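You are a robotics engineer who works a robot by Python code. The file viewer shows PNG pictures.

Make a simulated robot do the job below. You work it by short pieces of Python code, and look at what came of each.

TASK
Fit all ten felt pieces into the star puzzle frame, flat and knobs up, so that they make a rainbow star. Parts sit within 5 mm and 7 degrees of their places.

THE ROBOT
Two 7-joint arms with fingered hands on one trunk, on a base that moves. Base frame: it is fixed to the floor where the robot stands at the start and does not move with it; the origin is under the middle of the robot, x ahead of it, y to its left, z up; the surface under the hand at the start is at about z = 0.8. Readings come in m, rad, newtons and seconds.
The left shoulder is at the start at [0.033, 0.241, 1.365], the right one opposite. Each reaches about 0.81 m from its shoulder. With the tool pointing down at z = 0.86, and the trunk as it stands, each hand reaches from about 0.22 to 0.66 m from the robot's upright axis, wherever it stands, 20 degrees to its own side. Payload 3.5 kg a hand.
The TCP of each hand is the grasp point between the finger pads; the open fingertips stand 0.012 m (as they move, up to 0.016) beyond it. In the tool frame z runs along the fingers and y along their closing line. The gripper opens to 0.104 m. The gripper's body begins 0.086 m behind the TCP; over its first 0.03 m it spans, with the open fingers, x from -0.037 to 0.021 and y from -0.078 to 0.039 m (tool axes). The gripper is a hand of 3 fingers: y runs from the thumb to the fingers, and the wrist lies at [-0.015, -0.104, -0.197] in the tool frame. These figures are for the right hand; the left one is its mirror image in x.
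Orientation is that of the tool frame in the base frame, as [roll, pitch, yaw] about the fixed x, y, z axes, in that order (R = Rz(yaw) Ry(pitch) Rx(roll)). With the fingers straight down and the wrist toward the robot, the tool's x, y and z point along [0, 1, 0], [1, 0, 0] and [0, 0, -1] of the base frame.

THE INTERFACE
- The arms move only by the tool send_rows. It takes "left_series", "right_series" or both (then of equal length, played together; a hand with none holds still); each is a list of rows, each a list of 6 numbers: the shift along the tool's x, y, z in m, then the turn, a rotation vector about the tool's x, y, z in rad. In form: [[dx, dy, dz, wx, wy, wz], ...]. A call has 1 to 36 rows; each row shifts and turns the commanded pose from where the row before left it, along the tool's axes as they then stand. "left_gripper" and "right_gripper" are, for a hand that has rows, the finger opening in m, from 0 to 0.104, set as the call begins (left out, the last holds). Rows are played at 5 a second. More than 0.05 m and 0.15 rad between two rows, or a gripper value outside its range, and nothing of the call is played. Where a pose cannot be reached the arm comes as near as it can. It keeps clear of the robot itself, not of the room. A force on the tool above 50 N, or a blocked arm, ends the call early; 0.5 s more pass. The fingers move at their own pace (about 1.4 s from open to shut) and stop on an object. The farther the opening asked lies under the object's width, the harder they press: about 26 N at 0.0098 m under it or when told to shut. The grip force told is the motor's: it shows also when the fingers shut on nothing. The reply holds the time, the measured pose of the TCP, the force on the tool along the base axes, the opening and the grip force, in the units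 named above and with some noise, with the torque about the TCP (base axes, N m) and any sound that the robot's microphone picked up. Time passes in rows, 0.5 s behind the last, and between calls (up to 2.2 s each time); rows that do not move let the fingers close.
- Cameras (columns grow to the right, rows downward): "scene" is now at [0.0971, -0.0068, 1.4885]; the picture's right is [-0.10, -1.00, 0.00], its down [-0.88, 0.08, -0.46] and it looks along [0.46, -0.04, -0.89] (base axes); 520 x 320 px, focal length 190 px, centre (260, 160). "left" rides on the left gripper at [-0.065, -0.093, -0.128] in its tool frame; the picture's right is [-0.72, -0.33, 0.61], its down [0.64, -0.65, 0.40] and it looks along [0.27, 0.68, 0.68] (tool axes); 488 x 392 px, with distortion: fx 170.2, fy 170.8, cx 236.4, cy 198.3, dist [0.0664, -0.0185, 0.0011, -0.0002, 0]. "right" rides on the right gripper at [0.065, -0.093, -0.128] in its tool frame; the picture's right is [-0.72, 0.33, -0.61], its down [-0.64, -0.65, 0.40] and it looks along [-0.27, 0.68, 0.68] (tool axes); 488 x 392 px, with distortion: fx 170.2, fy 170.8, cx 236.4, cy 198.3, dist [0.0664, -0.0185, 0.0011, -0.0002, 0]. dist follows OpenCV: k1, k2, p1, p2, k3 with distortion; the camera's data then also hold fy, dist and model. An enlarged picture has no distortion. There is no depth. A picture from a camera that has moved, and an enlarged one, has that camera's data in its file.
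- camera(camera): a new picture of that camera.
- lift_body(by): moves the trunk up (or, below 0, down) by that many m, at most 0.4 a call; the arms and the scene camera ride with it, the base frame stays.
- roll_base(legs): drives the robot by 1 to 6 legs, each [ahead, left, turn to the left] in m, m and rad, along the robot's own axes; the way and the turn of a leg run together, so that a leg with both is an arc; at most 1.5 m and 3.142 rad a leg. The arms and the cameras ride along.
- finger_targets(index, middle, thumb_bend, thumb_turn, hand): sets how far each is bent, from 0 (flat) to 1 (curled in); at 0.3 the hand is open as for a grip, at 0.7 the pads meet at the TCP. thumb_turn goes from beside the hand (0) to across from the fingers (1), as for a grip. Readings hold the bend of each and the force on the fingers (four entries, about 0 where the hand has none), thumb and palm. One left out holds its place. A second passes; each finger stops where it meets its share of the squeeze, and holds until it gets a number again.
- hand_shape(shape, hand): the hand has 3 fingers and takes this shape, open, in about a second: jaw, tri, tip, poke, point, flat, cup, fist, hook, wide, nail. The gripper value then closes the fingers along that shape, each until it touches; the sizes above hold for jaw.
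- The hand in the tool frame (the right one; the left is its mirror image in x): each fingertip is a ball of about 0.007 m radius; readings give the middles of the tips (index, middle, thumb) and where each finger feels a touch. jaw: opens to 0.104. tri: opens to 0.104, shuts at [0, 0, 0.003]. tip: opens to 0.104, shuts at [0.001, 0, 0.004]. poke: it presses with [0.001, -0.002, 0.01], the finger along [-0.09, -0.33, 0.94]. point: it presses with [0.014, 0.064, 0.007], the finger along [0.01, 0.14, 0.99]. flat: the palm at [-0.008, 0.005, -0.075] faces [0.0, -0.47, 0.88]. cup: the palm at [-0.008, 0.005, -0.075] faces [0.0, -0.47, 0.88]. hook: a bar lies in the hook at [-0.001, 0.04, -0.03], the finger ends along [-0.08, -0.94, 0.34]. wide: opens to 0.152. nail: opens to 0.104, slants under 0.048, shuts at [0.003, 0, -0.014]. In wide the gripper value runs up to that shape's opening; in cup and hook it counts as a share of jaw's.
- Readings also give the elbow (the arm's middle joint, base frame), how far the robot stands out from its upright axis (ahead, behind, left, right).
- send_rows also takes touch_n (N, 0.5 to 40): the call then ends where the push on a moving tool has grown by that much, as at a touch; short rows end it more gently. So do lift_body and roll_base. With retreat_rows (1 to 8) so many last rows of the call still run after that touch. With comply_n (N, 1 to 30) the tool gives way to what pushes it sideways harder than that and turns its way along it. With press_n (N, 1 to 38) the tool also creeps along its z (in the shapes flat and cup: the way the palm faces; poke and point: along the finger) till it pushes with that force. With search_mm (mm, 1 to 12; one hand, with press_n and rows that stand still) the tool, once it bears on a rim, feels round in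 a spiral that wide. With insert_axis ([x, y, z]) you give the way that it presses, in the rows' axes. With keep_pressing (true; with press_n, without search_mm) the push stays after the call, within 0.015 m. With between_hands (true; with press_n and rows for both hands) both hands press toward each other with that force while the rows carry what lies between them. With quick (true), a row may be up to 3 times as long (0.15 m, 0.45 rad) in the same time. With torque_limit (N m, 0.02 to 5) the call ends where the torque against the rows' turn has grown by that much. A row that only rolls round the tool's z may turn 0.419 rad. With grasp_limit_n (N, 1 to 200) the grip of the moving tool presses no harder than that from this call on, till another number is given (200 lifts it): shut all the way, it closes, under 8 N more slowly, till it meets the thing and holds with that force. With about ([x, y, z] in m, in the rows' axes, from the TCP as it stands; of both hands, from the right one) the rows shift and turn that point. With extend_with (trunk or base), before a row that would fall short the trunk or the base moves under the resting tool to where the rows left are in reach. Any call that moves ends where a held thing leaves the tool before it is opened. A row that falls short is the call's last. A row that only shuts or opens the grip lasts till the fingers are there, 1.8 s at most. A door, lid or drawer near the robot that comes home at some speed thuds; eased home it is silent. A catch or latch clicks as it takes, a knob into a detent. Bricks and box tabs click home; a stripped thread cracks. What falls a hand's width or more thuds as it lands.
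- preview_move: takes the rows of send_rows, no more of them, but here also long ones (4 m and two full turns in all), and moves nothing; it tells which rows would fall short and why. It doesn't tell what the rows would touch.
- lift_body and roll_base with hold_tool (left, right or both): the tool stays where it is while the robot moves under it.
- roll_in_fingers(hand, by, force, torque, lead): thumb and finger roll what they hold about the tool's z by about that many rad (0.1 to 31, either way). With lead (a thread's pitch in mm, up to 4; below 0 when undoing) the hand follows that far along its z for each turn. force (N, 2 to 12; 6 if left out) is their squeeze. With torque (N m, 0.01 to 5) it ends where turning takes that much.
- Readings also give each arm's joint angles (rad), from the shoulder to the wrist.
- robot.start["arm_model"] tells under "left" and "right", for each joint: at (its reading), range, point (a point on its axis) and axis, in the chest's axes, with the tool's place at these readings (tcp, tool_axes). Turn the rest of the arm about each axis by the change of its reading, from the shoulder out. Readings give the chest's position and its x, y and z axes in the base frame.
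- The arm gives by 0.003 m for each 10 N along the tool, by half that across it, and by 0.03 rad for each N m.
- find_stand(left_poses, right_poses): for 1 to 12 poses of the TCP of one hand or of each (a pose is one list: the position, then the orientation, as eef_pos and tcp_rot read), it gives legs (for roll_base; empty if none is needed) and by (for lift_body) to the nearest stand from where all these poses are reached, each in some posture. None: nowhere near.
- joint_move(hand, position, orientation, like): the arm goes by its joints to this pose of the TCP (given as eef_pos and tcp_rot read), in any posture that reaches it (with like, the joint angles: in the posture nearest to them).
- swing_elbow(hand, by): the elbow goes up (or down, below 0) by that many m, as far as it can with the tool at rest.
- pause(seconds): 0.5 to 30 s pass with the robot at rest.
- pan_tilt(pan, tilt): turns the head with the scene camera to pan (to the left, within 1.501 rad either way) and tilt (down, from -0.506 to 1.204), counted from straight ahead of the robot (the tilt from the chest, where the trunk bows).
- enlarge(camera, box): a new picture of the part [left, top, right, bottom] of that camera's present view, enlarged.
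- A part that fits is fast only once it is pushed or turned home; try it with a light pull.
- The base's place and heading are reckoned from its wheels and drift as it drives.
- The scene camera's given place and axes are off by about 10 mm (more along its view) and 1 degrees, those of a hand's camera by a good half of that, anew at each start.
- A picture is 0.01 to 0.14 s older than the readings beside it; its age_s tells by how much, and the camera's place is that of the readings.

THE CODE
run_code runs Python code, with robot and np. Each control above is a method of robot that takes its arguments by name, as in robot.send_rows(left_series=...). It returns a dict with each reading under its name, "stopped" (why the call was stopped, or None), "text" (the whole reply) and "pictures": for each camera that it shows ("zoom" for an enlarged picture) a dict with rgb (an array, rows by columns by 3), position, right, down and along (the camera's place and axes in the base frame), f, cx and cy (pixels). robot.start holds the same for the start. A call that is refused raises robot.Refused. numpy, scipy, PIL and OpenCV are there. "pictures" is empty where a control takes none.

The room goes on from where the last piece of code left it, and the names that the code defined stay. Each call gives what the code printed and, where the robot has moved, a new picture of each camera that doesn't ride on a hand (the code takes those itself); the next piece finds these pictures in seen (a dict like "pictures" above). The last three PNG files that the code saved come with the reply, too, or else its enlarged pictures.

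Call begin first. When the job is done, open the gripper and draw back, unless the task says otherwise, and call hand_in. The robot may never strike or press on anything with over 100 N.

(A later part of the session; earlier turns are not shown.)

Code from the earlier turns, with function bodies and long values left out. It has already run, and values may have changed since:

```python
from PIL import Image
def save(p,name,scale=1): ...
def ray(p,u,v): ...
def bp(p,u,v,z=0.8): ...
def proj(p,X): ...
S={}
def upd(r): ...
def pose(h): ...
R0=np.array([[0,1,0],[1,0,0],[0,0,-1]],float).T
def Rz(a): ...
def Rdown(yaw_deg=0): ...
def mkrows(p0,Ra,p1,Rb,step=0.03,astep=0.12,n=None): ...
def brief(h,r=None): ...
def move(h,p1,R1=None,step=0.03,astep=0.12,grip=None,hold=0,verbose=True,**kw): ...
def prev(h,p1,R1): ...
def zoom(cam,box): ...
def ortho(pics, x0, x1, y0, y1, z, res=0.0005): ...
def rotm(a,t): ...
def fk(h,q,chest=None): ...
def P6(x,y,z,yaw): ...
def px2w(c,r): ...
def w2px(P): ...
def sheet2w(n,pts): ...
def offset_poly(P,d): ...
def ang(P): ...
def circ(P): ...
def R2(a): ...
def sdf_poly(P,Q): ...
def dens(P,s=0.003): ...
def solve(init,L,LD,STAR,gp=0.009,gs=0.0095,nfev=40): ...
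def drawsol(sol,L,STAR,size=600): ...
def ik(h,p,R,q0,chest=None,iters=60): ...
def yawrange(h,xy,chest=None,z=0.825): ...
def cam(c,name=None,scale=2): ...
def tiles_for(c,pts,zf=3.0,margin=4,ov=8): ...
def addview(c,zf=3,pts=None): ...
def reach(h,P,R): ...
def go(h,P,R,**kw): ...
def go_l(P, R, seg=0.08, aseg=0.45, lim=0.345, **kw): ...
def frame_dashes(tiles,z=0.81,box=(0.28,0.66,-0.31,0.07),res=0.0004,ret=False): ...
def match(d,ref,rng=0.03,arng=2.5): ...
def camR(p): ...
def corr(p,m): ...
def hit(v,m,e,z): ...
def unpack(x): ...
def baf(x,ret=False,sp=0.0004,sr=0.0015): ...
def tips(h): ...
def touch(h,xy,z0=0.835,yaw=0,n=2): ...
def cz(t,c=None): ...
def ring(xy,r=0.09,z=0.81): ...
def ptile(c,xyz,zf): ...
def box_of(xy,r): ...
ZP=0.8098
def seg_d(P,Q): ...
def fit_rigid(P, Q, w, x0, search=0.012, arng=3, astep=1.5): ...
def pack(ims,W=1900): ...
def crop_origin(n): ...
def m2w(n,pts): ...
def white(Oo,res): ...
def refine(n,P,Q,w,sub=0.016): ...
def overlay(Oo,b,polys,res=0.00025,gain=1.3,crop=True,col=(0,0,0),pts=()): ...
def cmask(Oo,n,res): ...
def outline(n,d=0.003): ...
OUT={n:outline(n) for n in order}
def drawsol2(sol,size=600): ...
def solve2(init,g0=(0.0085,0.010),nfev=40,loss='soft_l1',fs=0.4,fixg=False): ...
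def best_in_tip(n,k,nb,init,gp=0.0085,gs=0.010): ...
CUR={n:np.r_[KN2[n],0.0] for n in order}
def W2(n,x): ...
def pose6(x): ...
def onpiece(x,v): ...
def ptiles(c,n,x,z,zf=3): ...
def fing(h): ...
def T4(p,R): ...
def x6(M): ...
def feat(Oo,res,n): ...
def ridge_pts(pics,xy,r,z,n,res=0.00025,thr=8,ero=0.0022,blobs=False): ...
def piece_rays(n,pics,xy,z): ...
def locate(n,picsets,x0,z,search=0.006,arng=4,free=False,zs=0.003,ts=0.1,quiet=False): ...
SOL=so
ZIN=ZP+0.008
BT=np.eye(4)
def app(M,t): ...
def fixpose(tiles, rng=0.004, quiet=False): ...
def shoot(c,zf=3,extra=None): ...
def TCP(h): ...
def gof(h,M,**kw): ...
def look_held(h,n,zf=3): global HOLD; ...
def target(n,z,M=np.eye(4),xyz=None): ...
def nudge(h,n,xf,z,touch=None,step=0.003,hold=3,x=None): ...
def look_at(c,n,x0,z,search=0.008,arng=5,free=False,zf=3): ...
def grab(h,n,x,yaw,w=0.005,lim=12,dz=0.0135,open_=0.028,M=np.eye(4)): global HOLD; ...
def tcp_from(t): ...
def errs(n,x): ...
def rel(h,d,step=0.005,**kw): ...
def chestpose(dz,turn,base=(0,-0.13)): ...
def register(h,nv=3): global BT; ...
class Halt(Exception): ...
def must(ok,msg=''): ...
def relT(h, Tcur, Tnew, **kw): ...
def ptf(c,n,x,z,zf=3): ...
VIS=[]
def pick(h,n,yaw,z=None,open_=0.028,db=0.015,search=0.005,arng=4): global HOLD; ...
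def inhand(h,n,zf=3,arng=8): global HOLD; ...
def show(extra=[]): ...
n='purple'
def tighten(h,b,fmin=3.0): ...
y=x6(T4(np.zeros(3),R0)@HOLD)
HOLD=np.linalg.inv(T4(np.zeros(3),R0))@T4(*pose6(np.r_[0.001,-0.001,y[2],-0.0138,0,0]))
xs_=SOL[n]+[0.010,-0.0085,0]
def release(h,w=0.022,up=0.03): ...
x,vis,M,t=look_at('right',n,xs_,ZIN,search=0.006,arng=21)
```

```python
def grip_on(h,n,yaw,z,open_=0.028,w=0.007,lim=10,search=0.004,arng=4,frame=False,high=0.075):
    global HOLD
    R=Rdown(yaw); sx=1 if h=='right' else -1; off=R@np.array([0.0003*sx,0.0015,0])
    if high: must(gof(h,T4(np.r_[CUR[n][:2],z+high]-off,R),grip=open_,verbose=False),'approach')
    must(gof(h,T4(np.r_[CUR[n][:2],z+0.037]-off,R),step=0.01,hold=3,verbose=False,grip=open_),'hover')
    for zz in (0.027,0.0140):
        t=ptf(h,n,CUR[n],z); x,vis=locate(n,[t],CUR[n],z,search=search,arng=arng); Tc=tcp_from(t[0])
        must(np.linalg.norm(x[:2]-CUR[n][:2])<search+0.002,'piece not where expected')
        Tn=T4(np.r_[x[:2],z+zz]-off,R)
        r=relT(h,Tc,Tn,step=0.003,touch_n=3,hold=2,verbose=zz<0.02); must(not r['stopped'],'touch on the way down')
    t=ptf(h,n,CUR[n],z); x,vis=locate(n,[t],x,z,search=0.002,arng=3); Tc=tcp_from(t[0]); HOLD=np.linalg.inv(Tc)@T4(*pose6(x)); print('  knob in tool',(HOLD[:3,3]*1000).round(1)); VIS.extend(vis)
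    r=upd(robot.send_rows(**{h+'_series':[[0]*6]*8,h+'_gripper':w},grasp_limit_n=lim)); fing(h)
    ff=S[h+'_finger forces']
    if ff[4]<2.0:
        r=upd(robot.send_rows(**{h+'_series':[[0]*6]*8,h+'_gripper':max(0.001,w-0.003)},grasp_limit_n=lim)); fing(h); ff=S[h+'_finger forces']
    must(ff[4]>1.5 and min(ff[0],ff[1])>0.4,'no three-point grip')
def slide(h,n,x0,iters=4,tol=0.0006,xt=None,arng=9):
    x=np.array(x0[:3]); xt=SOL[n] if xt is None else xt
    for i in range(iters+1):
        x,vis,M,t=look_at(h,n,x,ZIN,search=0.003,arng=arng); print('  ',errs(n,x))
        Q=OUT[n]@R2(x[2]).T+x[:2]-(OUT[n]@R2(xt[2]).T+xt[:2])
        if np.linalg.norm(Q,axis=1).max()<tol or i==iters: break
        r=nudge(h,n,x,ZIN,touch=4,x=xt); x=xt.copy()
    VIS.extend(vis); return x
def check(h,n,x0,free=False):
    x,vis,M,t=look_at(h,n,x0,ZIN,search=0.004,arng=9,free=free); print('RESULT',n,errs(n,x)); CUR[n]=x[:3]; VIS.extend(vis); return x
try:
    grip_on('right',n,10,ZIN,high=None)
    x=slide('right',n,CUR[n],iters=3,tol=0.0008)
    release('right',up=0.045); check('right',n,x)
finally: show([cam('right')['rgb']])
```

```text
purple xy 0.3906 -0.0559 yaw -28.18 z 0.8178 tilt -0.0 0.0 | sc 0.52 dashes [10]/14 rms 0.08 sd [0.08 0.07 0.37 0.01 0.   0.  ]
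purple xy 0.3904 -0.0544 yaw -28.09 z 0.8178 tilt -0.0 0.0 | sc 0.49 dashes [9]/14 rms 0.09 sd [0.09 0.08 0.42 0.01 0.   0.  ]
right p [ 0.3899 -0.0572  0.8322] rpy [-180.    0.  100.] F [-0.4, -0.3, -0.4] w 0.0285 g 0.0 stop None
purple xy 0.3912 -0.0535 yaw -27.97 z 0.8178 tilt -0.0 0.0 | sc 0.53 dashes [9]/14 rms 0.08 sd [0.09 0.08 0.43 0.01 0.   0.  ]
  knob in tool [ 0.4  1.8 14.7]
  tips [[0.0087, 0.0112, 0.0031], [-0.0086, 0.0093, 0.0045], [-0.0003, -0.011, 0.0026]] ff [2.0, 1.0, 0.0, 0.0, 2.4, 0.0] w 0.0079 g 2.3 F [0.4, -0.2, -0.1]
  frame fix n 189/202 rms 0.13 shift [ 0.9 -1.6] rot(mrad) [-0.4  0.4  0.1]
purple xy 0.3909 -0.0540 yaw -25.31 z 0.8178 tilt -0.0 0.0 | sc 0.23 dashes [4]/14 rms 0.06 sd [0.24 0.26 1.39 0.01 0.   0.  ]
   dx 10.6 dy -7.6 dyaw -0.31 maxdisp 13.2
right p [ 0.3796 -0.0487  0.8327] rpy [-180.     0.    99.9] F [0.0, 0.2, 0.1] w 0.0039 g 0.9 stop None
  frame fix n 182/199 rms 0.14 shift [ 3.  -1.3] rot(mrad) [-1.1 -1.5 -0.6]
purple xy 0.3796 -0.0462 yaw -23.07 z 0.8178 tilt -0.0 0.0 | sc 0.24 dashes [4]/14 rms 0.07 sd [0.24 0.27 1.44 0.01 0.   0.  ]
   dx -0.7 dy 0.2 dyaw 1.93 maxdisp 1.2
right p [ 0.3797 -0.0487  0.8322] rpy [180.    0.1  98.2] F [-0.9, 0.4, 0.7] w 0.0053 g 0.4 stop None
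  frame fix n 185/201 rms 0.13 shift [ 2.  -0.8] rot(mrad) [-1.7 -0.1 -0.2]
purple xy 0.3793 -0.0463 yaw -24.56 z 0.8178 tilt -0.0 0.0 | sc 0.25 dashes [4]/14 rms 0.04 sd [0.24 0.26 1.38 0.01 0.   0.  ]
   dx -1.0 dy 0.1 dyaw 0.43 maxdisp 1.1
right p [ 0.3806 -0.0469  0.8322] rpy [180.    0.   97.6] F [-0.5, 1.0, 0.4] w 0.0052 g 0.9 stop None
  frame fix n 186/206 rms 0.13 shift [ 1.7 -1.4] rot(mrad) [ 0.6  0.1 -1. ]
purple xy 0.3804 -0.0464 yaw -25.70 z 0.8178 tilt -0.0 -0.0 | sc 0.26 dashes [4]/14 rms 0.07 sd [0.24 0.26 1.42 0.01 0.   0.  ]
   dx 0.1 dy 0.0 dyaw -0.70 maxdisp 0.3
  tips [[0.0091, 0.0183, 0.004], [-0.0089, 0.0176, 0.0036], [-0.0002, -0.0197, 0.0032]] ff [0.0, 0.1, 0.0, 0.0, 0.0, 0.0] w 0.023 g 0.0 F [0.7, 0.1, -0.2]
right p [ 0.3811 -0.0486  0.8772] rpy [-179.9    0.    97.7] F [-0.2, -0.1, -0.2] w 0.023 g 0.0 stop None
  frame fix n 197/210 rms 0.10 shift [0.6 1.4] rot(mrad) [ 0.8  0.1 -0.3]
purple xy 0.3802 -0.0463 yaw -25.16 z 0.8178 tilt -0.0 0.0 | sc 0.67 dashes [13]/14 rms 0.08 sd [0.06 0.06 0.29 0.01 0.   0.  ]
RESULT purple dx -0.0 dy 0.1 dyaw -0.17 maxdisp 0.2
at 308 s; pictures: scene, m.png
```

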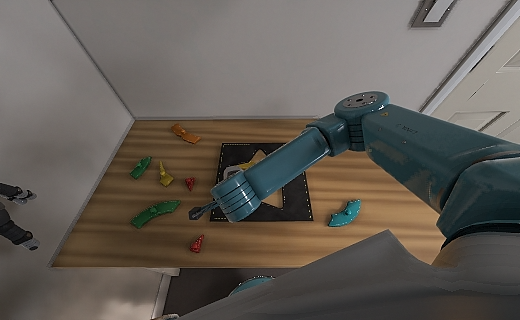

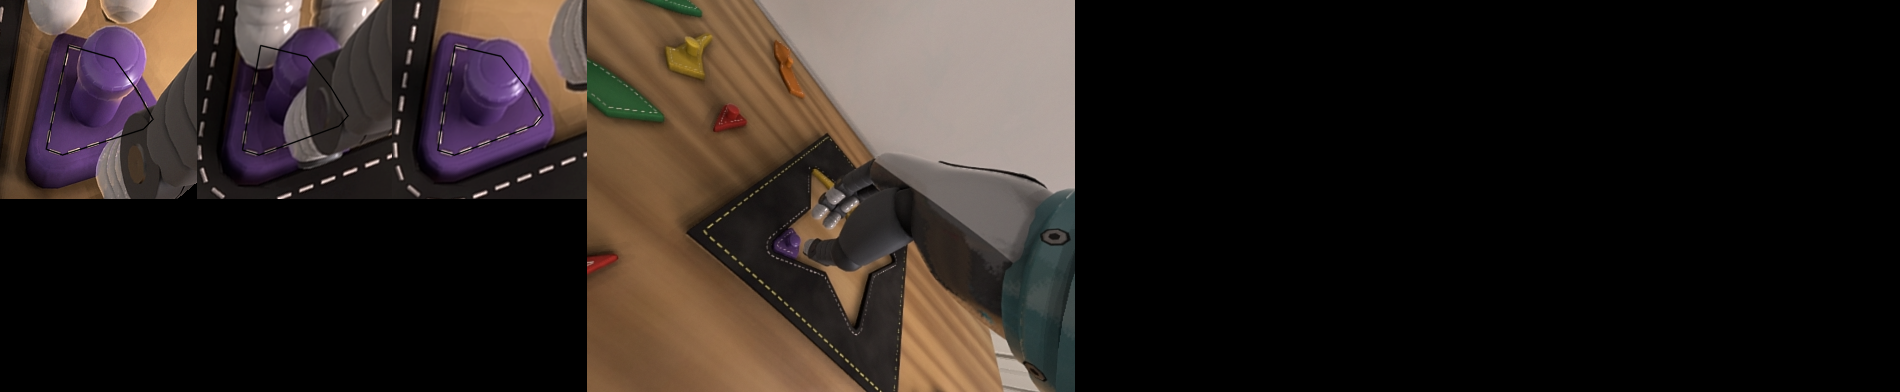

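```python
def grip_ft(h,n,yaw,z,open_=0.028,lim=6,search=0.004,arng=4,high=0.075,bt=0.705):
    global HOLD
    R=Rdown(yaw); sx=1 if h=='right' else -1; off=R@np.array([-0.0018*sx,0.0008,0])
    if S[h+'_shape']!='jaw': upd(robot.hand_shape(shape='jaw',hand=h))
    if high: must(gof(h,T4(np.r_[CUR[n][:2],z+high]-off,R),grip=open_,verbose=False,grasp_limit_n=lim),'approach')
    must(gof(h,T4(np.r_[CUR[n][:2],z+0.037]-off,R),step=0.01,hold=3,verbose=False,grip=open_,grasp_limit_n=lim),'hover')
    for zz in (0.027,0.0138):
        t=ptf(h,n,CUR[n],z); x,vis=locate(n,[t],CUR[n],z,search=search,arng=arng); Tc=tcp_from(t[0])
        must(np.linalg.norm(x[:2]-CUR[n][:2])<search+0.002,'piece not where expected')
        r=relT(h,Tc,T4(np.r_[x[:2],z+zz]-off,R),step=0.003,touch_n=3,hold=2,verbose=zz<0.02); must(not r['stopped'],'touch on the way down')
    t=ptf(h,n,CUR[n],z); x,vis=locate(n,[t],x,z,search=0.002,arng=3); Tc=tcp_from(t[0]); HOLD=np.linalg.inv(Tc)@T4(*pose6(x)); print('  knob in tool',(HOLD[:3,3]*1000).round(1)); VIS.extend(vis)
    must(tighten(h,[bt-0.01,bt,bt],2.5),'no grip')
def lift(h,n,z):
    r=rel(h,[0,0,0.008],step=0.002,hold=1,verbose=False); r=rel(h,[0,0,0.027],step=0.006,hold=2); fing(h)
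    x,vis=inhand(h,n,arng=12); VIS.extend(vis); must(x[3]>z+0.022,'piece did not come up'); return x
n='blue'
try:
    go('right',(0.48,-0.18,0.92),Rdown(10)); go('right',(0.62,-0.38,0.92),Rdown(20))
    grip_ft('right',n,35,ZP); lift('right',n,ZP)
finally: show([ptile('right',pose('right')[0],3)['rgb']])
```

```text
right p [ 0.4793 -0.1803  0.9212] rpy [179.9  -0.3 100.2] F [-0.1, -0.7, 0.7] w 0.023 g 0.0 stop None
right p [ 0.6214 -0.3806  0.918 ] rpy [179.9   0.2 109.7] F [0.4, 0.2, -0.5] w 0.023 g 0.0 stop None
blue xy 0.7043 -0.3958 yaw 0.02 z 0.8098 tilt 0.0 -0.0 | sc 0.67 dashes [26]/32 rms 0.08 sd [0.04 0.04 0.1  0.01 0.   0.  ]
blue xy 0.7041 -0.3956 yaw 0.05 z 0.8098 tilt -0.0 0.0 | sc 0.61 dashes [25]/32 rms 0.07 sd [0.04 0.04 0.1  0.01 0.   0.  ]
right p [ 0.7016 -0.3973  0.8239] rpy [-180.    -0.1  124.8] F [0.0, -0.3, 0.0] w 0.0276 g 0.1 stop None
blue xy 0.7054 -0.3966 yaw 0.07 z 0.8098 tilt 0.0 -0.0 | sc 0.35 dashes [13]/32 rms 0.09 sd [0.09 0.06 0.23 0.01 0.   0.  ]
  knob in tool [-2.8  1.5 15.7]
  targets [0.695 0.705 0.705] [0.64, 0.63, 0.67, 1.0]
  tips [[0.0071, 0.0145, 0.0041], [-0.0121, 0.0157, 0.0034], [-0.0004, -0.0127, 0.004]] ff [0.1, 0.0, 0.1, 0.1, 0.0, 0.0] w 0.0134 g 0.1 F [0.7, 1.0, -0.7]
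  targets [0.701 0.715 0.715] [0.64, 0.65, 0.71, 1.0]
  tips [[0.007, 0.0133, 0.0053], [-0.0117, 0.0131, 0.0051], [-0.0001, -0.0079, 0.0037]] ff [1.1, 2.1, 0.1, 0.0, 3.0, 0.1] w 0.0069 g 2.8 F [0.1, 0.2, 1.1]
right p [ 0.7003 -0.3984  0.8589] rpy [-179.9    0.   124.8] F [0.1, 0.0, -0.3] w 0.0069 g 2.6 stop None
  tips [[0.007, 0.0133, 0.0053], [-0.0117, 0.0131, 0.0051], [-0.0001, -0.0079, 0.0037]] ff [1.0, 2.0, 0.0, 0.1, 2.7, 0.0] w 0.0069 g 2.6 F [0.1, 0.0, -0.3]
blue xy 0.7062 -0.3966 yaw 3.90 z 0.8433 tilt -1.2 0.5 | sc 0.57 dashes [23]/32 rms 0.07 sd [0.23 0.05 0.23 0.28 0.29 0.37]
  hold [-2.9  3.5 15.4] yaw -31.03 tilt -0.8 1.0 [1.0, 2.0, 0.0, 0.1, 2.7, 0.0]
at 324 s; pictures: scene, m.png
```

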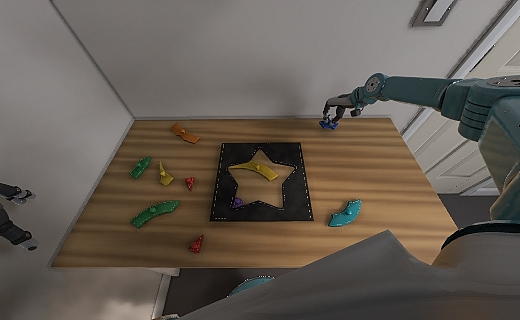

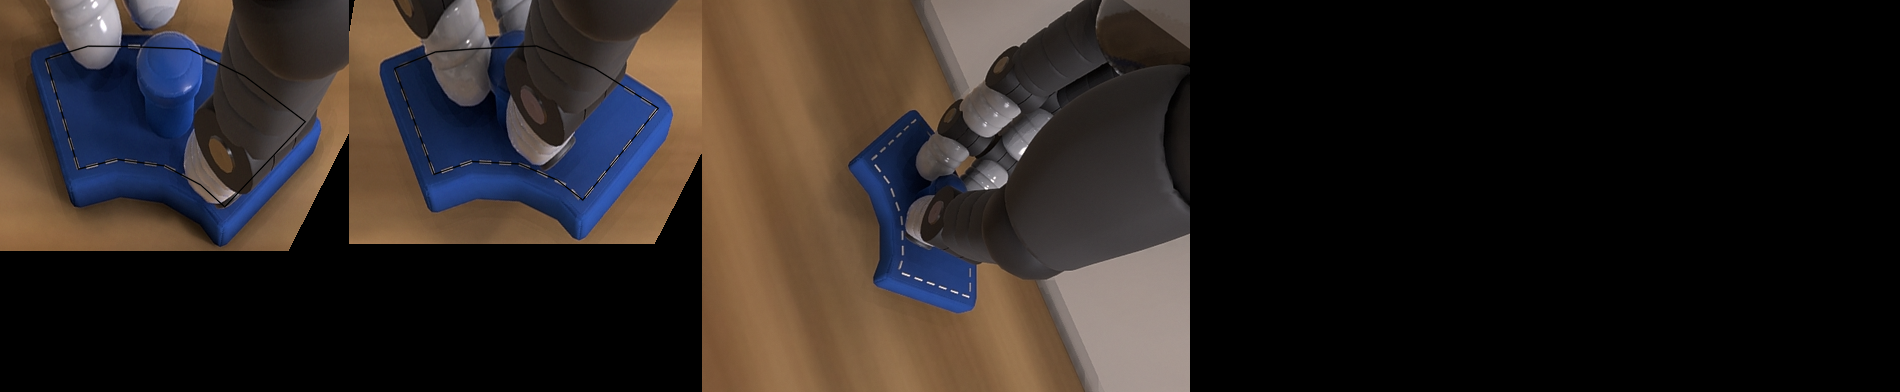

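```python
def maxdisp(n,x,xt=None):
    xt=SOL[n] if xt is None else xt
    return np.linalg.norm(OUT[n]@R2(x[2]).T+x[:2]-(OUT[n]@R2(xt[2]).T+xt[:2]),axis=1).max()
def look_held(h,n,zf=3,small=False):
    global HOLD
    xp=x6(TCP(h)@HOLD); E_=dens(OUT[n],0.008)@R2(xp[2]).T+xp[:2]; E_=np.c_[E_,np.full(len(E_),xp[3])]
    t=shoot(h,zf,E_); Tt=tcp_from(t[0]); xp=x6(Tt@HOLD)
    x,vis=locate(n,[t],xp,xp[3],free=True,search=0.003,arng=6,zs=0.0005 if small else 0.0015,ts=0.03 if small else 0.05,quiet=not small)
    HOLD=np.linalg.inv(Tt)@T4(*pose6(x))
    M=fixpose(t,quiet=True); xf=x6(M@T4(*pose6(x)))
    print('  %s %s | z %.4f tilt %.1f %.1f | hold %s'%(n,errs(n,xf),xf[3],*np.degrees(xf[4:]),(HOLD[:3,3]*1000).round(1)),S[h+'_finger forces'])
    return xf,M,vis,t
def over(h,n,xt=None,z=0.868):
    must(gof(h,target(n,z,xyz=xt),step=0.025,astep=0.1),'carry')
    x,vis=inhand(h,n)
    must(gof(h,target(n,0.838,xyz=xt),step=0.008,hold=2,touch_n=3,verbose=False),'lower')
def insert(h,n,tol=0.0011,small=False,xt=None):
    xf,M,vis,t=look_held(h,n,small=small)
    for i in range(5):
        r=nudge(h,n,xf,0.8315,touch=3,x=xt); must(not r['stopped'],'touch above'); xf,M,vis,t=look_held(h,n,small=small)
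        if maxdisp(n,xf,xt)<tol and np.hypot(*xf[4:])<0.03: break
    else: VIS.extend(vis); must(False,'not lined up')
    r=nudge(h,n,xf,0.8235,touch=2.5,step=0.002,x=xt); xf,M,vis,t=look_held(h,n,small=small); VIS.extend(vis)
    must(not r['stopped'] and np.hypot(*xf[4:])<0.045 and xf[3]<0.8252,'caught on the way in')
    r=nudge(h,n,xf,0.8190,touch=2.5,step=0.002,x=xt); xf,M,vis,t=look_held(h,n,small=small)
    for i in range(3):
        r=nudge(h,n,xf,0.8173,touch=3,step=0.002,x=xt); xf,M,vis,t=look_held(h,n,small=small)
        if maxdisp(n,xf,xt)<0.0008: break
    VIS.extend(vis); must(xf[3]<0.8192,'not down'); return xf
try:
    rel('right',[-0.03,0.01,0.03],step=0.01,verbose=False)
    over('right',n); xf=insert('right',n)
    release('right',w=0.021,up=0.045); check('right',n,xf)
finally: show([cam('right')['rgb']])
```

```text
right p [ 0.4032 -0.0665  0.8824] rpy [178.8  -0.5  95.1] F [0.0, 0.0, 0.3] w 0.0068 g 2.8 stop None
blue xy 0.4077 -0.0678 yaw -23.49 z 0.8665 tilt 0.1 1.0 | sc 0.56 dashes [23]/32 rms 0.09 sd [0.21 0.11 0.21 0.27 0.31 0.31]
  hold [-2.7  3.4 15.6] yaw -28.78 tilt -0.3 2.1 [1.2, 2.1, 0.0, 0.0, 2.5, 0.0]
  blue dx 0.5 dy -0.1 dyaw 0.18 maxdisp 0.6 | z 0.8367 tilt -0.1 0.2 | hold [-2.8  3.6 15.8] [1.1, 2.0, 0.1, 0.0, 2.5, 0.0]
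right p [ 0.4029 -0.0655  0.8476] rpy [177.6  -0.4  92.6] F [-0.3, 0.1, -0.6] w 0.0068 g 2.9 stop None
  blue dx 0.9 dy 0.0 dyaw -0.14 maxdisp 0.9 | z 0.8322 tilt 0.1 -0.3 | hold [-2.8  3.5 15.7] [1.1, 2.0, 0.1, 0.0, 2.4, 0.0]
right p [ 0.4005 -0.0664  0.8384] rpy [178.1  -0.6  93.2] F [-0.5, 0.1, -0.3] w 0.0068 g 2.5 stop None
  blue dx 0.0 dy -0.2 dyaw 0.49 maxdisp 0.5 | z 0.8228 tilt 0.1 0.1 | hold [-2.8  3.6 15.9] [1.0, 2.0, 0.1, 0.1, 2.5, 0.1]
right p [ 0.4013 -0.0661  0.8341] rpy [178.1  -0.4  92.5] F [0.4, 0.8, 0.6] w 0.0068 g 3.0 stop None
  blue dx -0.2 dy -0.4 dyaw -0.22 maxdisp 0.5 | z 0.8192 tilt -0.0 0.3 | hold [-2.8  3.5 15.7] [1.1, 2.0, 0.1, 0.0, 2.5, 0.1]
right p [ 0.4008 -0.0662  0.8329] rpy [177.7  -0.4  92.6] F [-0.3, 0.1, 0.1] w 0.0066 g 2.7 stop None
  blue dx 0.2 dy 0.6 dyaw -0.27 maxdisp 0.8 | z 0.8177 tilt 0.0 0.3 | hold [-2.7  3.5 15.5] [1.2, 2.3, 0.0, 0.0, 2.6, 0.0]
  tips [[0.0053, 0.018, 0.0037], [-0.0115, 0.0179, 0.0043], [-0.0006, -0.019, 0.0031]] ff [0.0, 0.1, 0.0, 0.0, 0.0, 0.1] w 0.0199 g 0.1 F [0.8, 0.8, 0.8]
right p [ 0.3994 -0.0665  0.8777] rpy [177.7  -0.4  92.6] F [0.4, 0.2, 0.7] w 0.0198 g 0.1 stop None
  frame fix n 203/232 rms 0.10 shift [ 0.9 -0.4] rot(mrad) [-0.2  0.8 -0.8]
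blue xy 0.4055 -0.0666 yaw -25.70 z 0.8178 tilt -0.0 0.0 | sc 0.73 dashes [29]/32 rms 0.11 sd [0.04 0.04 0.1  0.01 0.   0.  ]
RESULT blue dx 0.3 dy 0.6 dyaw -0.03 maxdisp 0.7
at 341 s; pictures: scene, m.png
```

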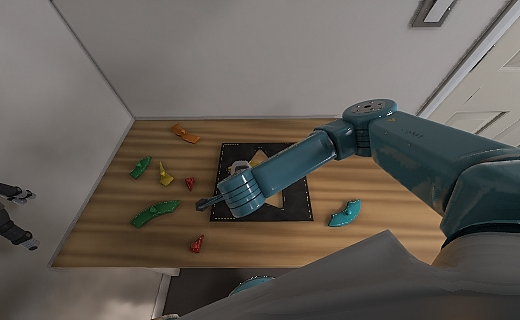

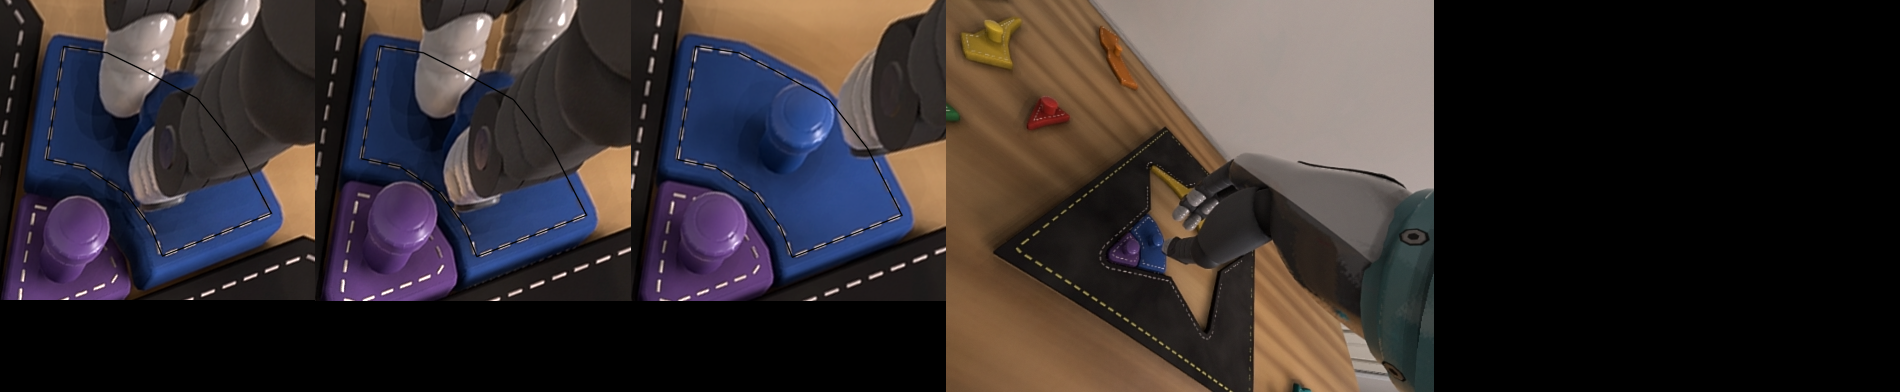

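```python
def grip_ft(h,n,yaw,z,open_=0.028,lim=7,search=0.004,arng=4,high=0.075,bt=0.705,fmin=3.0):
    global HOLD
    R=Rdown(yaw); sx=1 if h=='right' else -1; off=R@np.array([-0.0018*sx,0.0012,0])
    if S[h+'_shape']!='jaw': upd(robot.hand_shape(shape='jaw',hand=h))
    if high: must(gof(h,T4(np.r_[CUR[n][:2],z+high]-off,R),grip=open_,verbose=False,grasp_limit_n=lim),'approach')
    must(gof(h,T4(np.r_[CUR[n][:2],z+0.037]-off,R),step=0.01,hold=3,verbose=False,grip=open_,grasp_limit_n=lim),'hover')
    for zz in (0.027,0.0145,0.0135):
        t=ptf(h,n,CUR[n],z); x,vis=locate(n,[t],CUR[n] if zz>0.02 else x,z,search=search,arng=arng,quiet=zz<0.02); Tc=tcp_from(t[0])
        must(np.linalg.norm(x[:2]-CUR[n][:2])<search+0.003,'piece not where expected')
        r=relT(h,Tc,T4(np.r_[x[:2],z+zz]-off,R),step=0.003,touch_n=3,hold=2,verbose=zz<0.014); must(not r['stopped'] or zz<0.014,'touch on the way down')
    t=ptf(h,n,CUR[n],z); x,vis=locate(n,[t],x,z,search=0.002,arng=3); Tc=tcp_from(t[0]); HOLD=np.linalg.inv(Tc)@T4(*pose6(x)); print('  knob in tool',(HOLD[:3,3]*1000).round(1)); VIS.extend(vis)
    upd(robot.send_rows(**{h+'_series':[[0]*6]*5,h+'_gripper':0.010},grasp_limit_n=lim)); fing(h)
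    must(tighten(h,[bt-0.012,bt,bt],fmin),'no grip')
n='teal'
try:
    go('right',(0.40,-0.20,0.92),Rdown(0)); print(S['right_elbow'])
    print(prev('right',(*CUR[n][:2],0.885),Rdown(-25)).split('\n')[0])
    grip_ft('right',n,-25,ZP); lift('right',n,ZP); print(S['right_elbow'])
finally: show([ptile('right',pose('right')[0],3)['rgb']])
```

```text
right p [ 0.4005 -0.1977  0.921 ] rpy [179.8   0.   90. ] F [0.1, 0.3, -0.2] w 0.0198 g 0.0 stop None
[0.3901, -0.4752, 1.157]
right hand would fall short: row 1, 2, 3, 4 (row 1: joint 4 at its end (1 is at the shoulder); short by 0.038 m and 0.087 rad; the last pose is in reach with the trunk moved by 0.05 m; with extend_with the robot looks for a place from which the rows are in reach)
NOT reached: [ 0.345 -0.38   0.885] right hand would fall short: row 1, 2, 3, 4 (row 1: joint 4 at its end (1 is at the shoulder); short by 0.037 m and 0.087 rad; the last pose is in reach with the trunk moved by 0.05 m; with extend_with the robot looks for a place from which the rows are in reach)
Traceback (most recent call last):
  File "code59", line 19, in <module>
    grip_ft('right',n,-25,ZP); lift('right',n,ZP); print(S['right_elbow'])
    ~~~~~~~^^^^^^^^^^^^^^^^^^
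  File "code59", line 6, in grip_ft
    if high: must(gof(h,T4(np.r_[CUR[n][:2],z+high]-off,R),grip=open_,verbose=False,grasp_limit_n=lim),'approach')
             ~~~~^^^^^^^^^^^^^^^^^^^^^^^^^^^^^^^^^^^^^^^^^^^^^^^^^^^^^^^^^^^^^^^^^^^^^^^^^^^^^^^^^^^^^^^^^^^^^^^^^
  File "code53", line 4, in must
    if not ok: raise Halt(msg)
               ^^^^^^^^^^^^^^^
Halt: approach
at 343 s; pictures: scene, m.png
```

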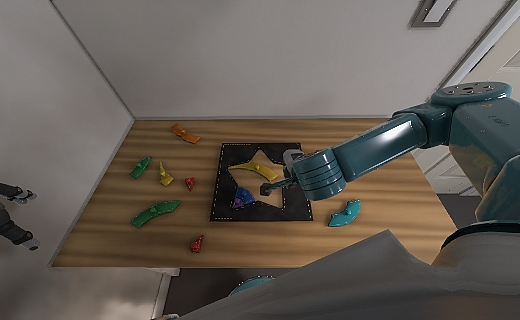

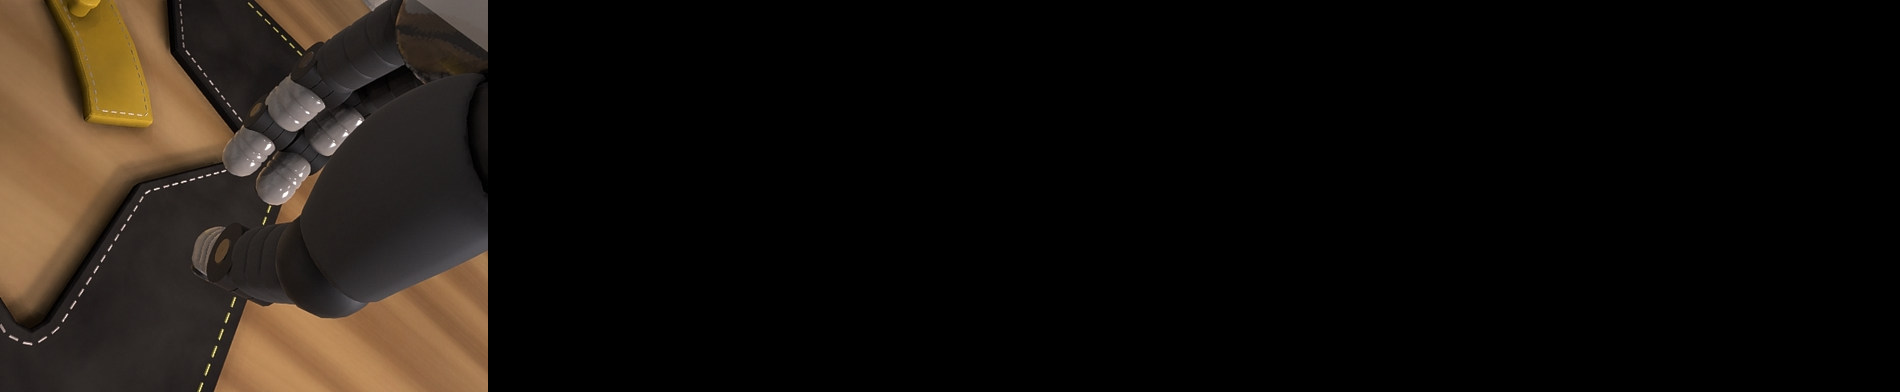

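```python
must(go('right',(0.48,-0.19,0.95),Rdown(15)))
r=upd(robot.roll_base(legs=[[0,0,np.radians(-40)]],touch_n=10)); print(r['stopped'],S['robot x, y, heading'],S['left_elbow'],S['left_eef_pos'],S['right_eef_pos'],S['right_elbow'])
upd(robot.pan_tilt(pan=0.35,tilt=0.95))
must(go('right',(0.42,-0.27,0.96),Rdown(10))); register('right')
save(cam('right'),'m.png')
```

```text
right p [ 0.4804 -0.1921  0.9491] rpy [-179.8    0.1  105. ] F [-0.2, -0.3, 0.3] w 0.0198 g 0.2 stop None
None [0.0032, -0.1271, -0.35] [0.2749, 0.241, 1.0304] [0.4908, 0.051, 1.0213] [0.3281, -0.4848, 0.9484] [0.0487, -0.6656, 1.1978]
right p [ 0.4195 -0.2705  0.962 ] rpy [-179.7    0.1  100.1] F [-0.5, -0.6, 0.0] w 0.0198 g 0.1 stop None
  n 240 269 [-0.0004 -0.0015]
  n 237 264 [ 0.0001 -0.0021]
  n 240 269 [ 0.0025 -0.002 ]
BT [ 0.     -0.0006] -0.002962319446149936
at 356 s; pictures: scene, m.png
```

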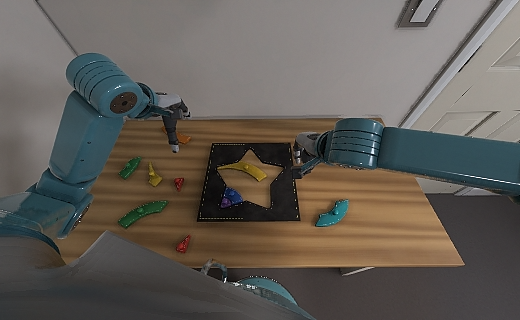

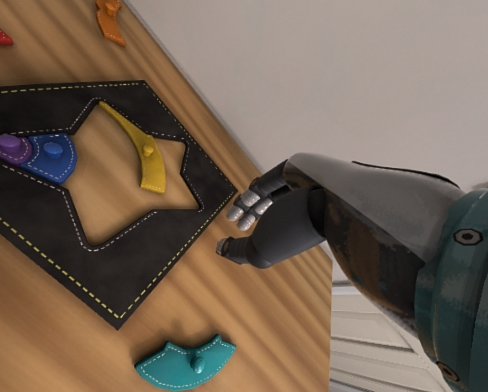

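```python
go_l((0.55,0.13,0.99),Rdown(15)); print(S['left_elbow'])
n='teal'
try:
    grip_ft('right',n,-45,ZP); lift('right',n,ZP); print(S['right_elbow'])
finally: show([ptile('right',pose('right')[0],3)['rgb']])
```

```text
left p [0.5493 0.1307 0.9898] rpy [-179.7    0.2  105. ] F [0.4, 1.0, -0.3] w 0.1037 g 0.0 stop None
[0.2587, 0.2805, 1.0552]
teal xy 0.3453 -0.3819 yaw 0.04 z 0.8098 tilt 0.0 0.0 | sc 0.54 dashes [40]/59 rms 0.14 sd [0.04 0.04 0.06 0.01 0.   0.  ]
right p [ 0.3468 -0.3784  0.823 ] rpy [179.9   0.2  44.7] F [-0.4, 0.4, 0.0] w 0.0246 g 0.1 stop None
teal xy 0.3457 -0.3805 yaw 0.06 z 0.8098 tilt 0.0 0.0 | sc 0.42 dashes [27]/59 rms 0.16 sd [0.07 0.06 0.1  0.01 0.   0.  ]
  knob in tool [-2.5  1.3 13.1]
  tips [[0.0061, 0.0113, 0.0033], [-0.0117, 0.0131, 0.0039], [-0.0001, -0.0099, 0.001]] ff [1.0, 0.9, 0.0, 0.0, 1.9, 0.0] w 0.011 g 3.0 F [0.0, 0.2, 1.1]
  targets [0.693 0.705 0.705] [0.67, 0.65, 0.7, 1.0]
  tips [[0.0056, 0.0097, 0.0045], [-0.0122, 0.0121, 0.0053], [-0.0005, -0.0089, 0.0041]] ff [1.7, 2.5, 0.1, 0.0, 4.9, 0.0] w 0.0057 g 4.8 F [-0.5, 0.9, 2.8]
right p [ 0.3459 -0.3794  0.8586] rpy [-179.7   -0.2   44.8] F [0.7, -0.1, -0.4] w 0.0052 g 3.1 stop None
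  tips [[0.0055, 0.0094, 0.0036], [-0.0111, 0.0117, 0.0052], [-0.0004, -0.0093, 0.003]] ff [1.9, 1.9, 0.1, 0.1, 2.6, 0.1] w 0.0052 g 3.1 F [0.7, -0.1, -0.4]
teal xy 0.3466 -0.3822 yaw 0.44 z 0.8420 tilt 5.0 -2.6 | sc 0.35 dashes [27]/59 rms 0.08 sd [0.07 0.24 0.11 0.3  0.27 0.2 ]
  hold [-2.8  1.8 14.9] yaw 45.59 tilt 5.2 1.5 [1.9, 1.9, 0.1, 0.1, 2.6, 0.1]
[0.1566, -0.5706, 1.114]
at 372 s; pictures: scene, m.png
```

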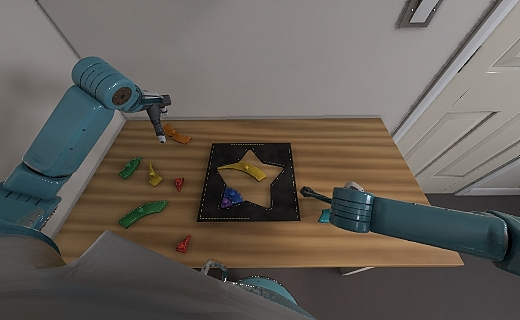

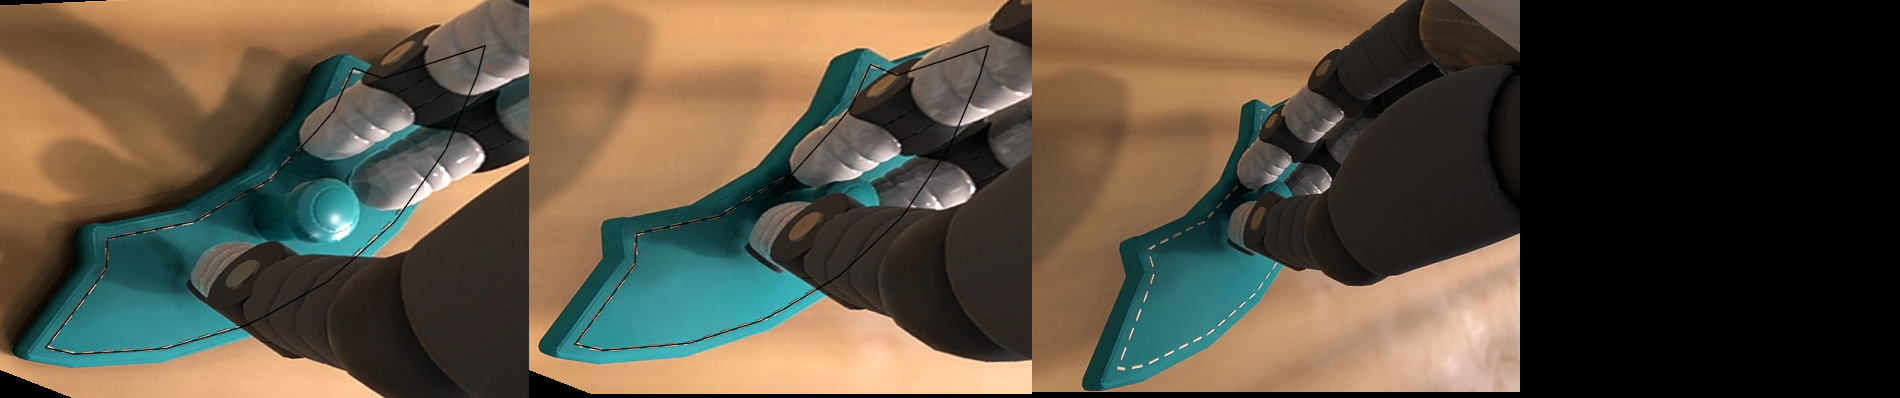

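```python
try:
    rel('right',[0,0,0.03],step=0.01,verbose=False)
    over('right',n,z=0.872); xf=insert('right',n)
    release('right',w=0.021,up=0.045); check('right',n,xf)
finally: show([cam('right')['rgb']])
```

```text
right p [ 0.4267 -0.0859  0.8847] rpy [178.5   5.3 150.1] F [0.2, -0.5, -0.4] w 0.005 g 3.6 stop None
teal xy 0.4314 -0.0876 yaw 106.25 z 0.8710 tilt 0.3 0.1 | sc 0.41 dashes [29]/59 rms 0.15 sd [0.26 0.1  0.12 0.28 0.22 0.31]
  hold [-2.8  1.8 15. ] yaw 45.97 tilt 5.5 1.2 [1.9, 2.1, 0.0, 0.1, 2.6, 0.0]
  teal dx 0.5 dy -0.5 dyaw 0.29 maxdisp 1.0 | z 0.8390 tilt -0.2 0.0 | hold [-2.8  1.8 15.2] [1.9, 1.9, 0.1, 0.0, 2.6, 0.1]
right p [ 0.4261 -0.0892  0.8457] rpy [178.6   5.2 149.7] F [-0.3, 0.5, -0.1] w 0.005 g 3.2 stop None
  teal dx 0.4 dy -0.0 dyaw -0.16 maxdisp 0.6 | z 0.8312 tilt 0.2 -0.1 | hold [-2.8  1.9 15.2] [2.0, 2.0, 0.0, 0.1, 2.6, 0.1]
right p [ 0.426  -0.0876  0.84  ] rpy [179.    5.4 149.8] F [-0.9, -0.3, -0.1] w 0.005 g 3.5 stop None
  teal dx -0.4 dy 0.1 dyaw 0.03 maxdisp 0.5 | z 0.8235 tilt 0.0 0.1 | hold [-2.8  1.8 15.1] [2.0, 2.1, 0.0, 0.0, 2.6, 0.0]
right p [ 0.4269 -0.0875  0.8325] rpy [179.    5.4 149.8] F [0.3, 0.3, 0.1] w 0.005 g 3.6 stop None
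  teal dx -0.3 dy 0.1 dyaw 0.01 maxdisp 0.3 | z 0.8192 tilt -0.1 0.1 | hold [-2.8  1.8 15.2] [2.0, 2.0, 0.0, 0.1, 2.6, 0.0]
right p [ 0.4257 -0.0873  0.8323] rpy [179.    5.4 149.8] F [0.4, -0.5, 0.1] w 0.005 g 3.1 stop None
  teal dx -0.2 dy 0.2 dyaw 0.02 maxdisp 0.3 | z 0.8173 tilt -0.2 -0.3 | hold [-3.   1.9 15.2] [1.9, 2.1, 0.0, 0.1, 2.6, 0.0]
  tips [[0.006, 0.0167, 0.0034], [-0.0112, 0.0175, 0.0042], [0.0002, -0.0187, 0.0031]] ff [0.1, 0.1, 0.1, 0.1, 0.0, 0.0] w 0.0223 g 0.0 F [1.1, -0.1, -0.1]
right p [ 0.4262 -0.0877  0.8774] rpy [179.    5.4 149.8] F [-0.7, 0.0, -0.9] w 0.0223 g 0.1 stop None
  frame fix n 182/234 rms 0.09 shift [-0.7  0.2] rot(mrad) [ 1.1 -0.1 -0.4]
teal xy 0.4309 -0.0881 yaw 106.20 z 0.8178 tilt -0.0 0.0 | sc 0.70 dashes [53]/59 rms 0.18 sd [0.04 0.03 0.05 0.01 0.   0.  ]
RESULT teal dx -0.7 dy -0.1 dyaw 0.25 maxdisp 0.9
at 390 s; pictures: scene, m.png
```

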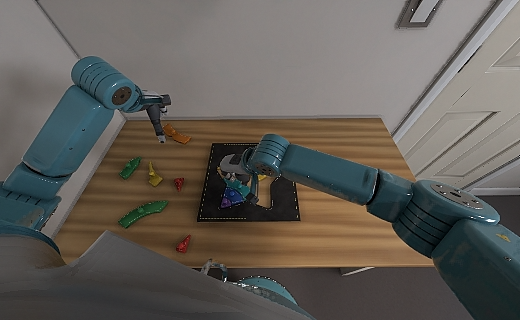

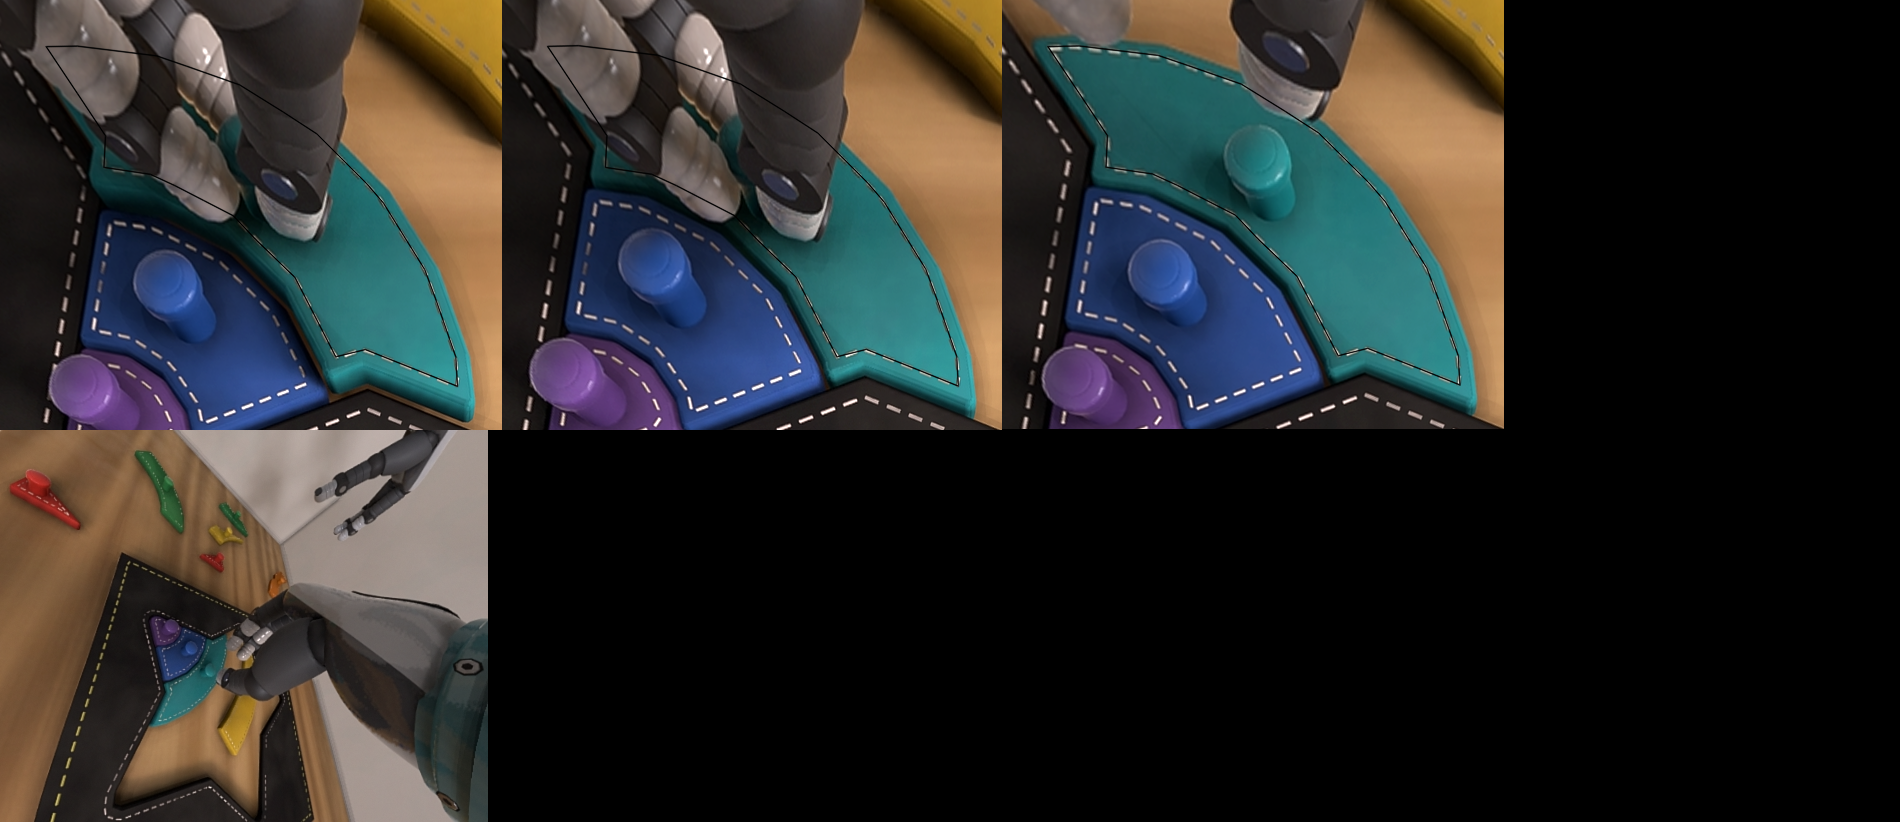

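```python
rel('right',[0,0,0.04],step=0.02,verbose=False)
must(go('right',(0.40,-0.30,0.95),Rdown(20))); must(go('right',(0.30,-0.54,0.97),Rdown(-20)))
for m in ['grnL','grnS','yelS','red1','red2','orange']:
    print(m,np.degrees(SOL[m][2]).round(),'pick',yawrange('left',CUR[m][:2],z=0.823),yawrange('left',CUR[m][:2],z=0.875),'place',yawrange('left',SOL[m][:2],z=0.832),yawrange('left',SOL[m][:2],z=0.885))
print(S['left_joint angles'],S['left_elbow'])
```

```text
right p [ 0.4015 -0.3005  0.9514] rpy [179.8   0.1 110.1] F [0.1, 0.7, 1.2] w 0.0223 g 0.0 stop None
right p [ 0.3003 -0.541   0.9678] rpy [179.8  -0.2  70.3] F [0.1, 0.3, 1.9] w 0.0223 g 0.1 stop None
grnL -87.0 pick [-180, 180] [-180, 10] place [-180, 60] [-180, 50]
grnS 95.0 pick [-90, 170] [-110, 180] place [-180, 90] [-180, 70]
yelS 155.0 pick [-180, 180] [-180, 180] place [-180, 60] [-180, 40]
red1 -135.0 pick [-180, 180] [-180, 130] place [-150, 90] [-160, 50]
red2 -107.0 pick None None place [-130, 90] [-140, 110]
orange 180.0 pick [-40, 80] [-50, 90] place [-160, 90] [-180, 60]
[0.188, 0.866, 0.122, 2.194, 0.492, -1.749, 0.867] [0.2595, 0.2795, 1.0511]
at 395 s; pictures: scene
```

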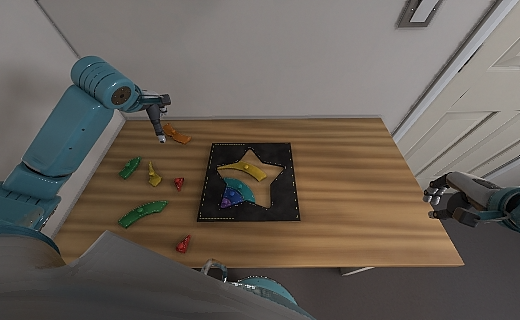

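```python
a=S['robot x, y, heading'][2]; d=R2(-a)@np.array([-0.003,-0.08])
r=upd(robot.roll_base(legs=[[float(d[0]),float(d[1]),0]],touch_n=10)); print(r['stopped'],S['robot x, y, heading'],S['left_elbow'],S['left_eef_pos'])
upd(robot.pan_tilt(pan=0.55,tilt=0.95))
must(go_l((0.50,0.0,0.96),Rdown(-25),grip=0.028)); register('left'); print(S['left_elbow'])
sc=cz(cam('scene'),'scene'); save(sc,'m.png',2)
```

```text
None [-0.0012, -0.2096, -0.355] [0.2593, 0.1994, 1.0545] [0.5454, 0.0505, 0.9897]
left p [ 0.5007 -0.0004  0.9593] rpy [179.6   0.4  65.2] F [0.3, -0.1, -0.3] w 0.0289 g 0.1 stop None
  n 214 231 [-0.0005 -0.0005]
  n 213 224 [-0.0004 -0.0008]
  n 214 231 [-0.0009 -0.0001]
BT [-0.0007 -0.0016] 0.061896415363512446
[0.2091, 0.2262, 1.0598]
at 403 s; pictures: scene, m.png
```

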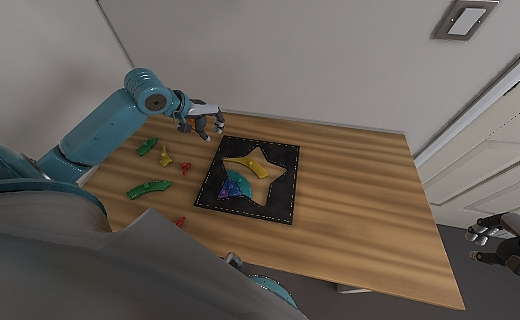

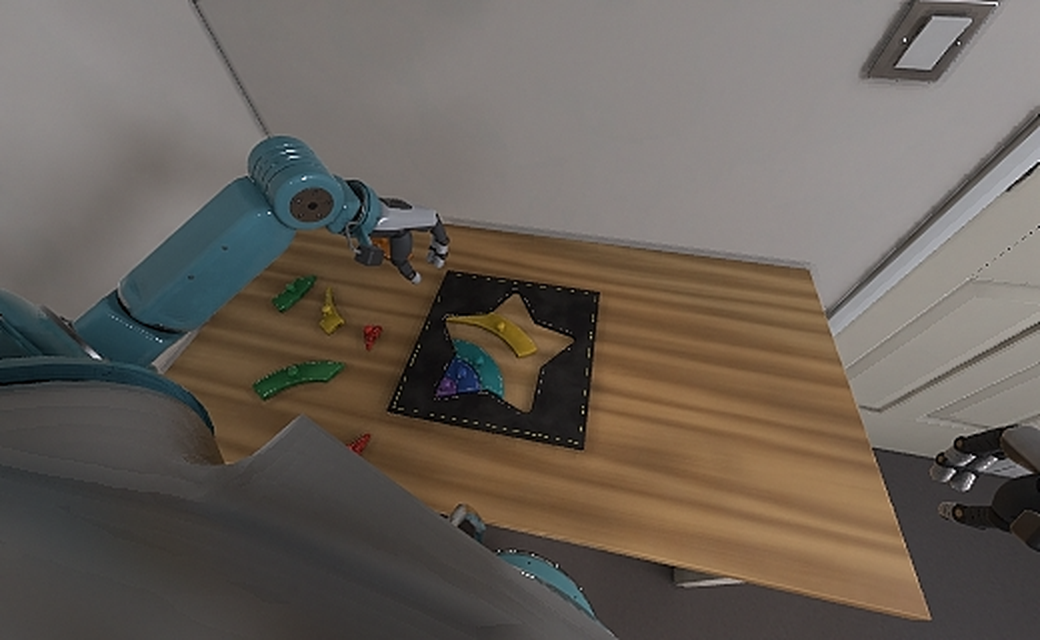

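```python
n='grnL'
try:
    must(go_l((0.44,0.15,0.90),Rdown(0))); print(S['left_elbow'])
    grip_ft('left',n,10,ZP,high=0.06); print(S['left_elbow']); lift('left',n,ZP); print(S['left_elbow'])
finally: show([ptile('left',pose('left')[0],3)['rgb']])
```

```text
left p [0.4394 0.1505 0.9017] rpy [-179.9    0.1   90.1] F [-0.6, 0.0, 0.0] w 0.0294 g 0.0 stop None
[0.0638, 0.2148, 1.0415]
Traceback (most recent call last):
  File "code65", line 5, in <module>
    grip_ft('left',n,10,ZP,high=0.06); print(S['left_elbow']); lift('left',n,ZP); print(S['left_elbow'])
    ~~~~~~~^^^^^^^^^^^^^^^^^^^^^^^^^^
  File "code59", line 6, in grip_ft
    if high: must(gof(h,T4(np.r_[CUR[n][:2],z+high]-off,R),grip=open_,verbose=False,grasp_limit_n=lim),'approach')
                  ~~~^^^^^^^^^^^^^^^^^^^^^^^^^^^^^^^^^^^^^^^^^^^^^^^^^^^^^^^^^^^^^^^^^^^^^^^^^^^^^^^^^
  File "code41", line 31, in gof
    return (go_l if h=='left' else go)(*(() if h=='left' else (h,)),M[:3,3],M[:3,:3],**kw)
           ~~~~~~~~~~~~~~~~~~~~~~~~~~~^^^^^^^^^^^^^^^^^^^^^^^^^^^^^^^^^^^^^^^^^^^^^^^^^^^^
  File "code18", line 13, in go_l
    r=move('left',p0+(P-p0)*i/n,Ra@Rot.from_rotvec(dv*i/n).as_matrix(),verbose=(i==n),**k)
TypeError: move() got multiple values for keyword argument 'verbose'
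at 406 s; pictures: scene, m.png
```

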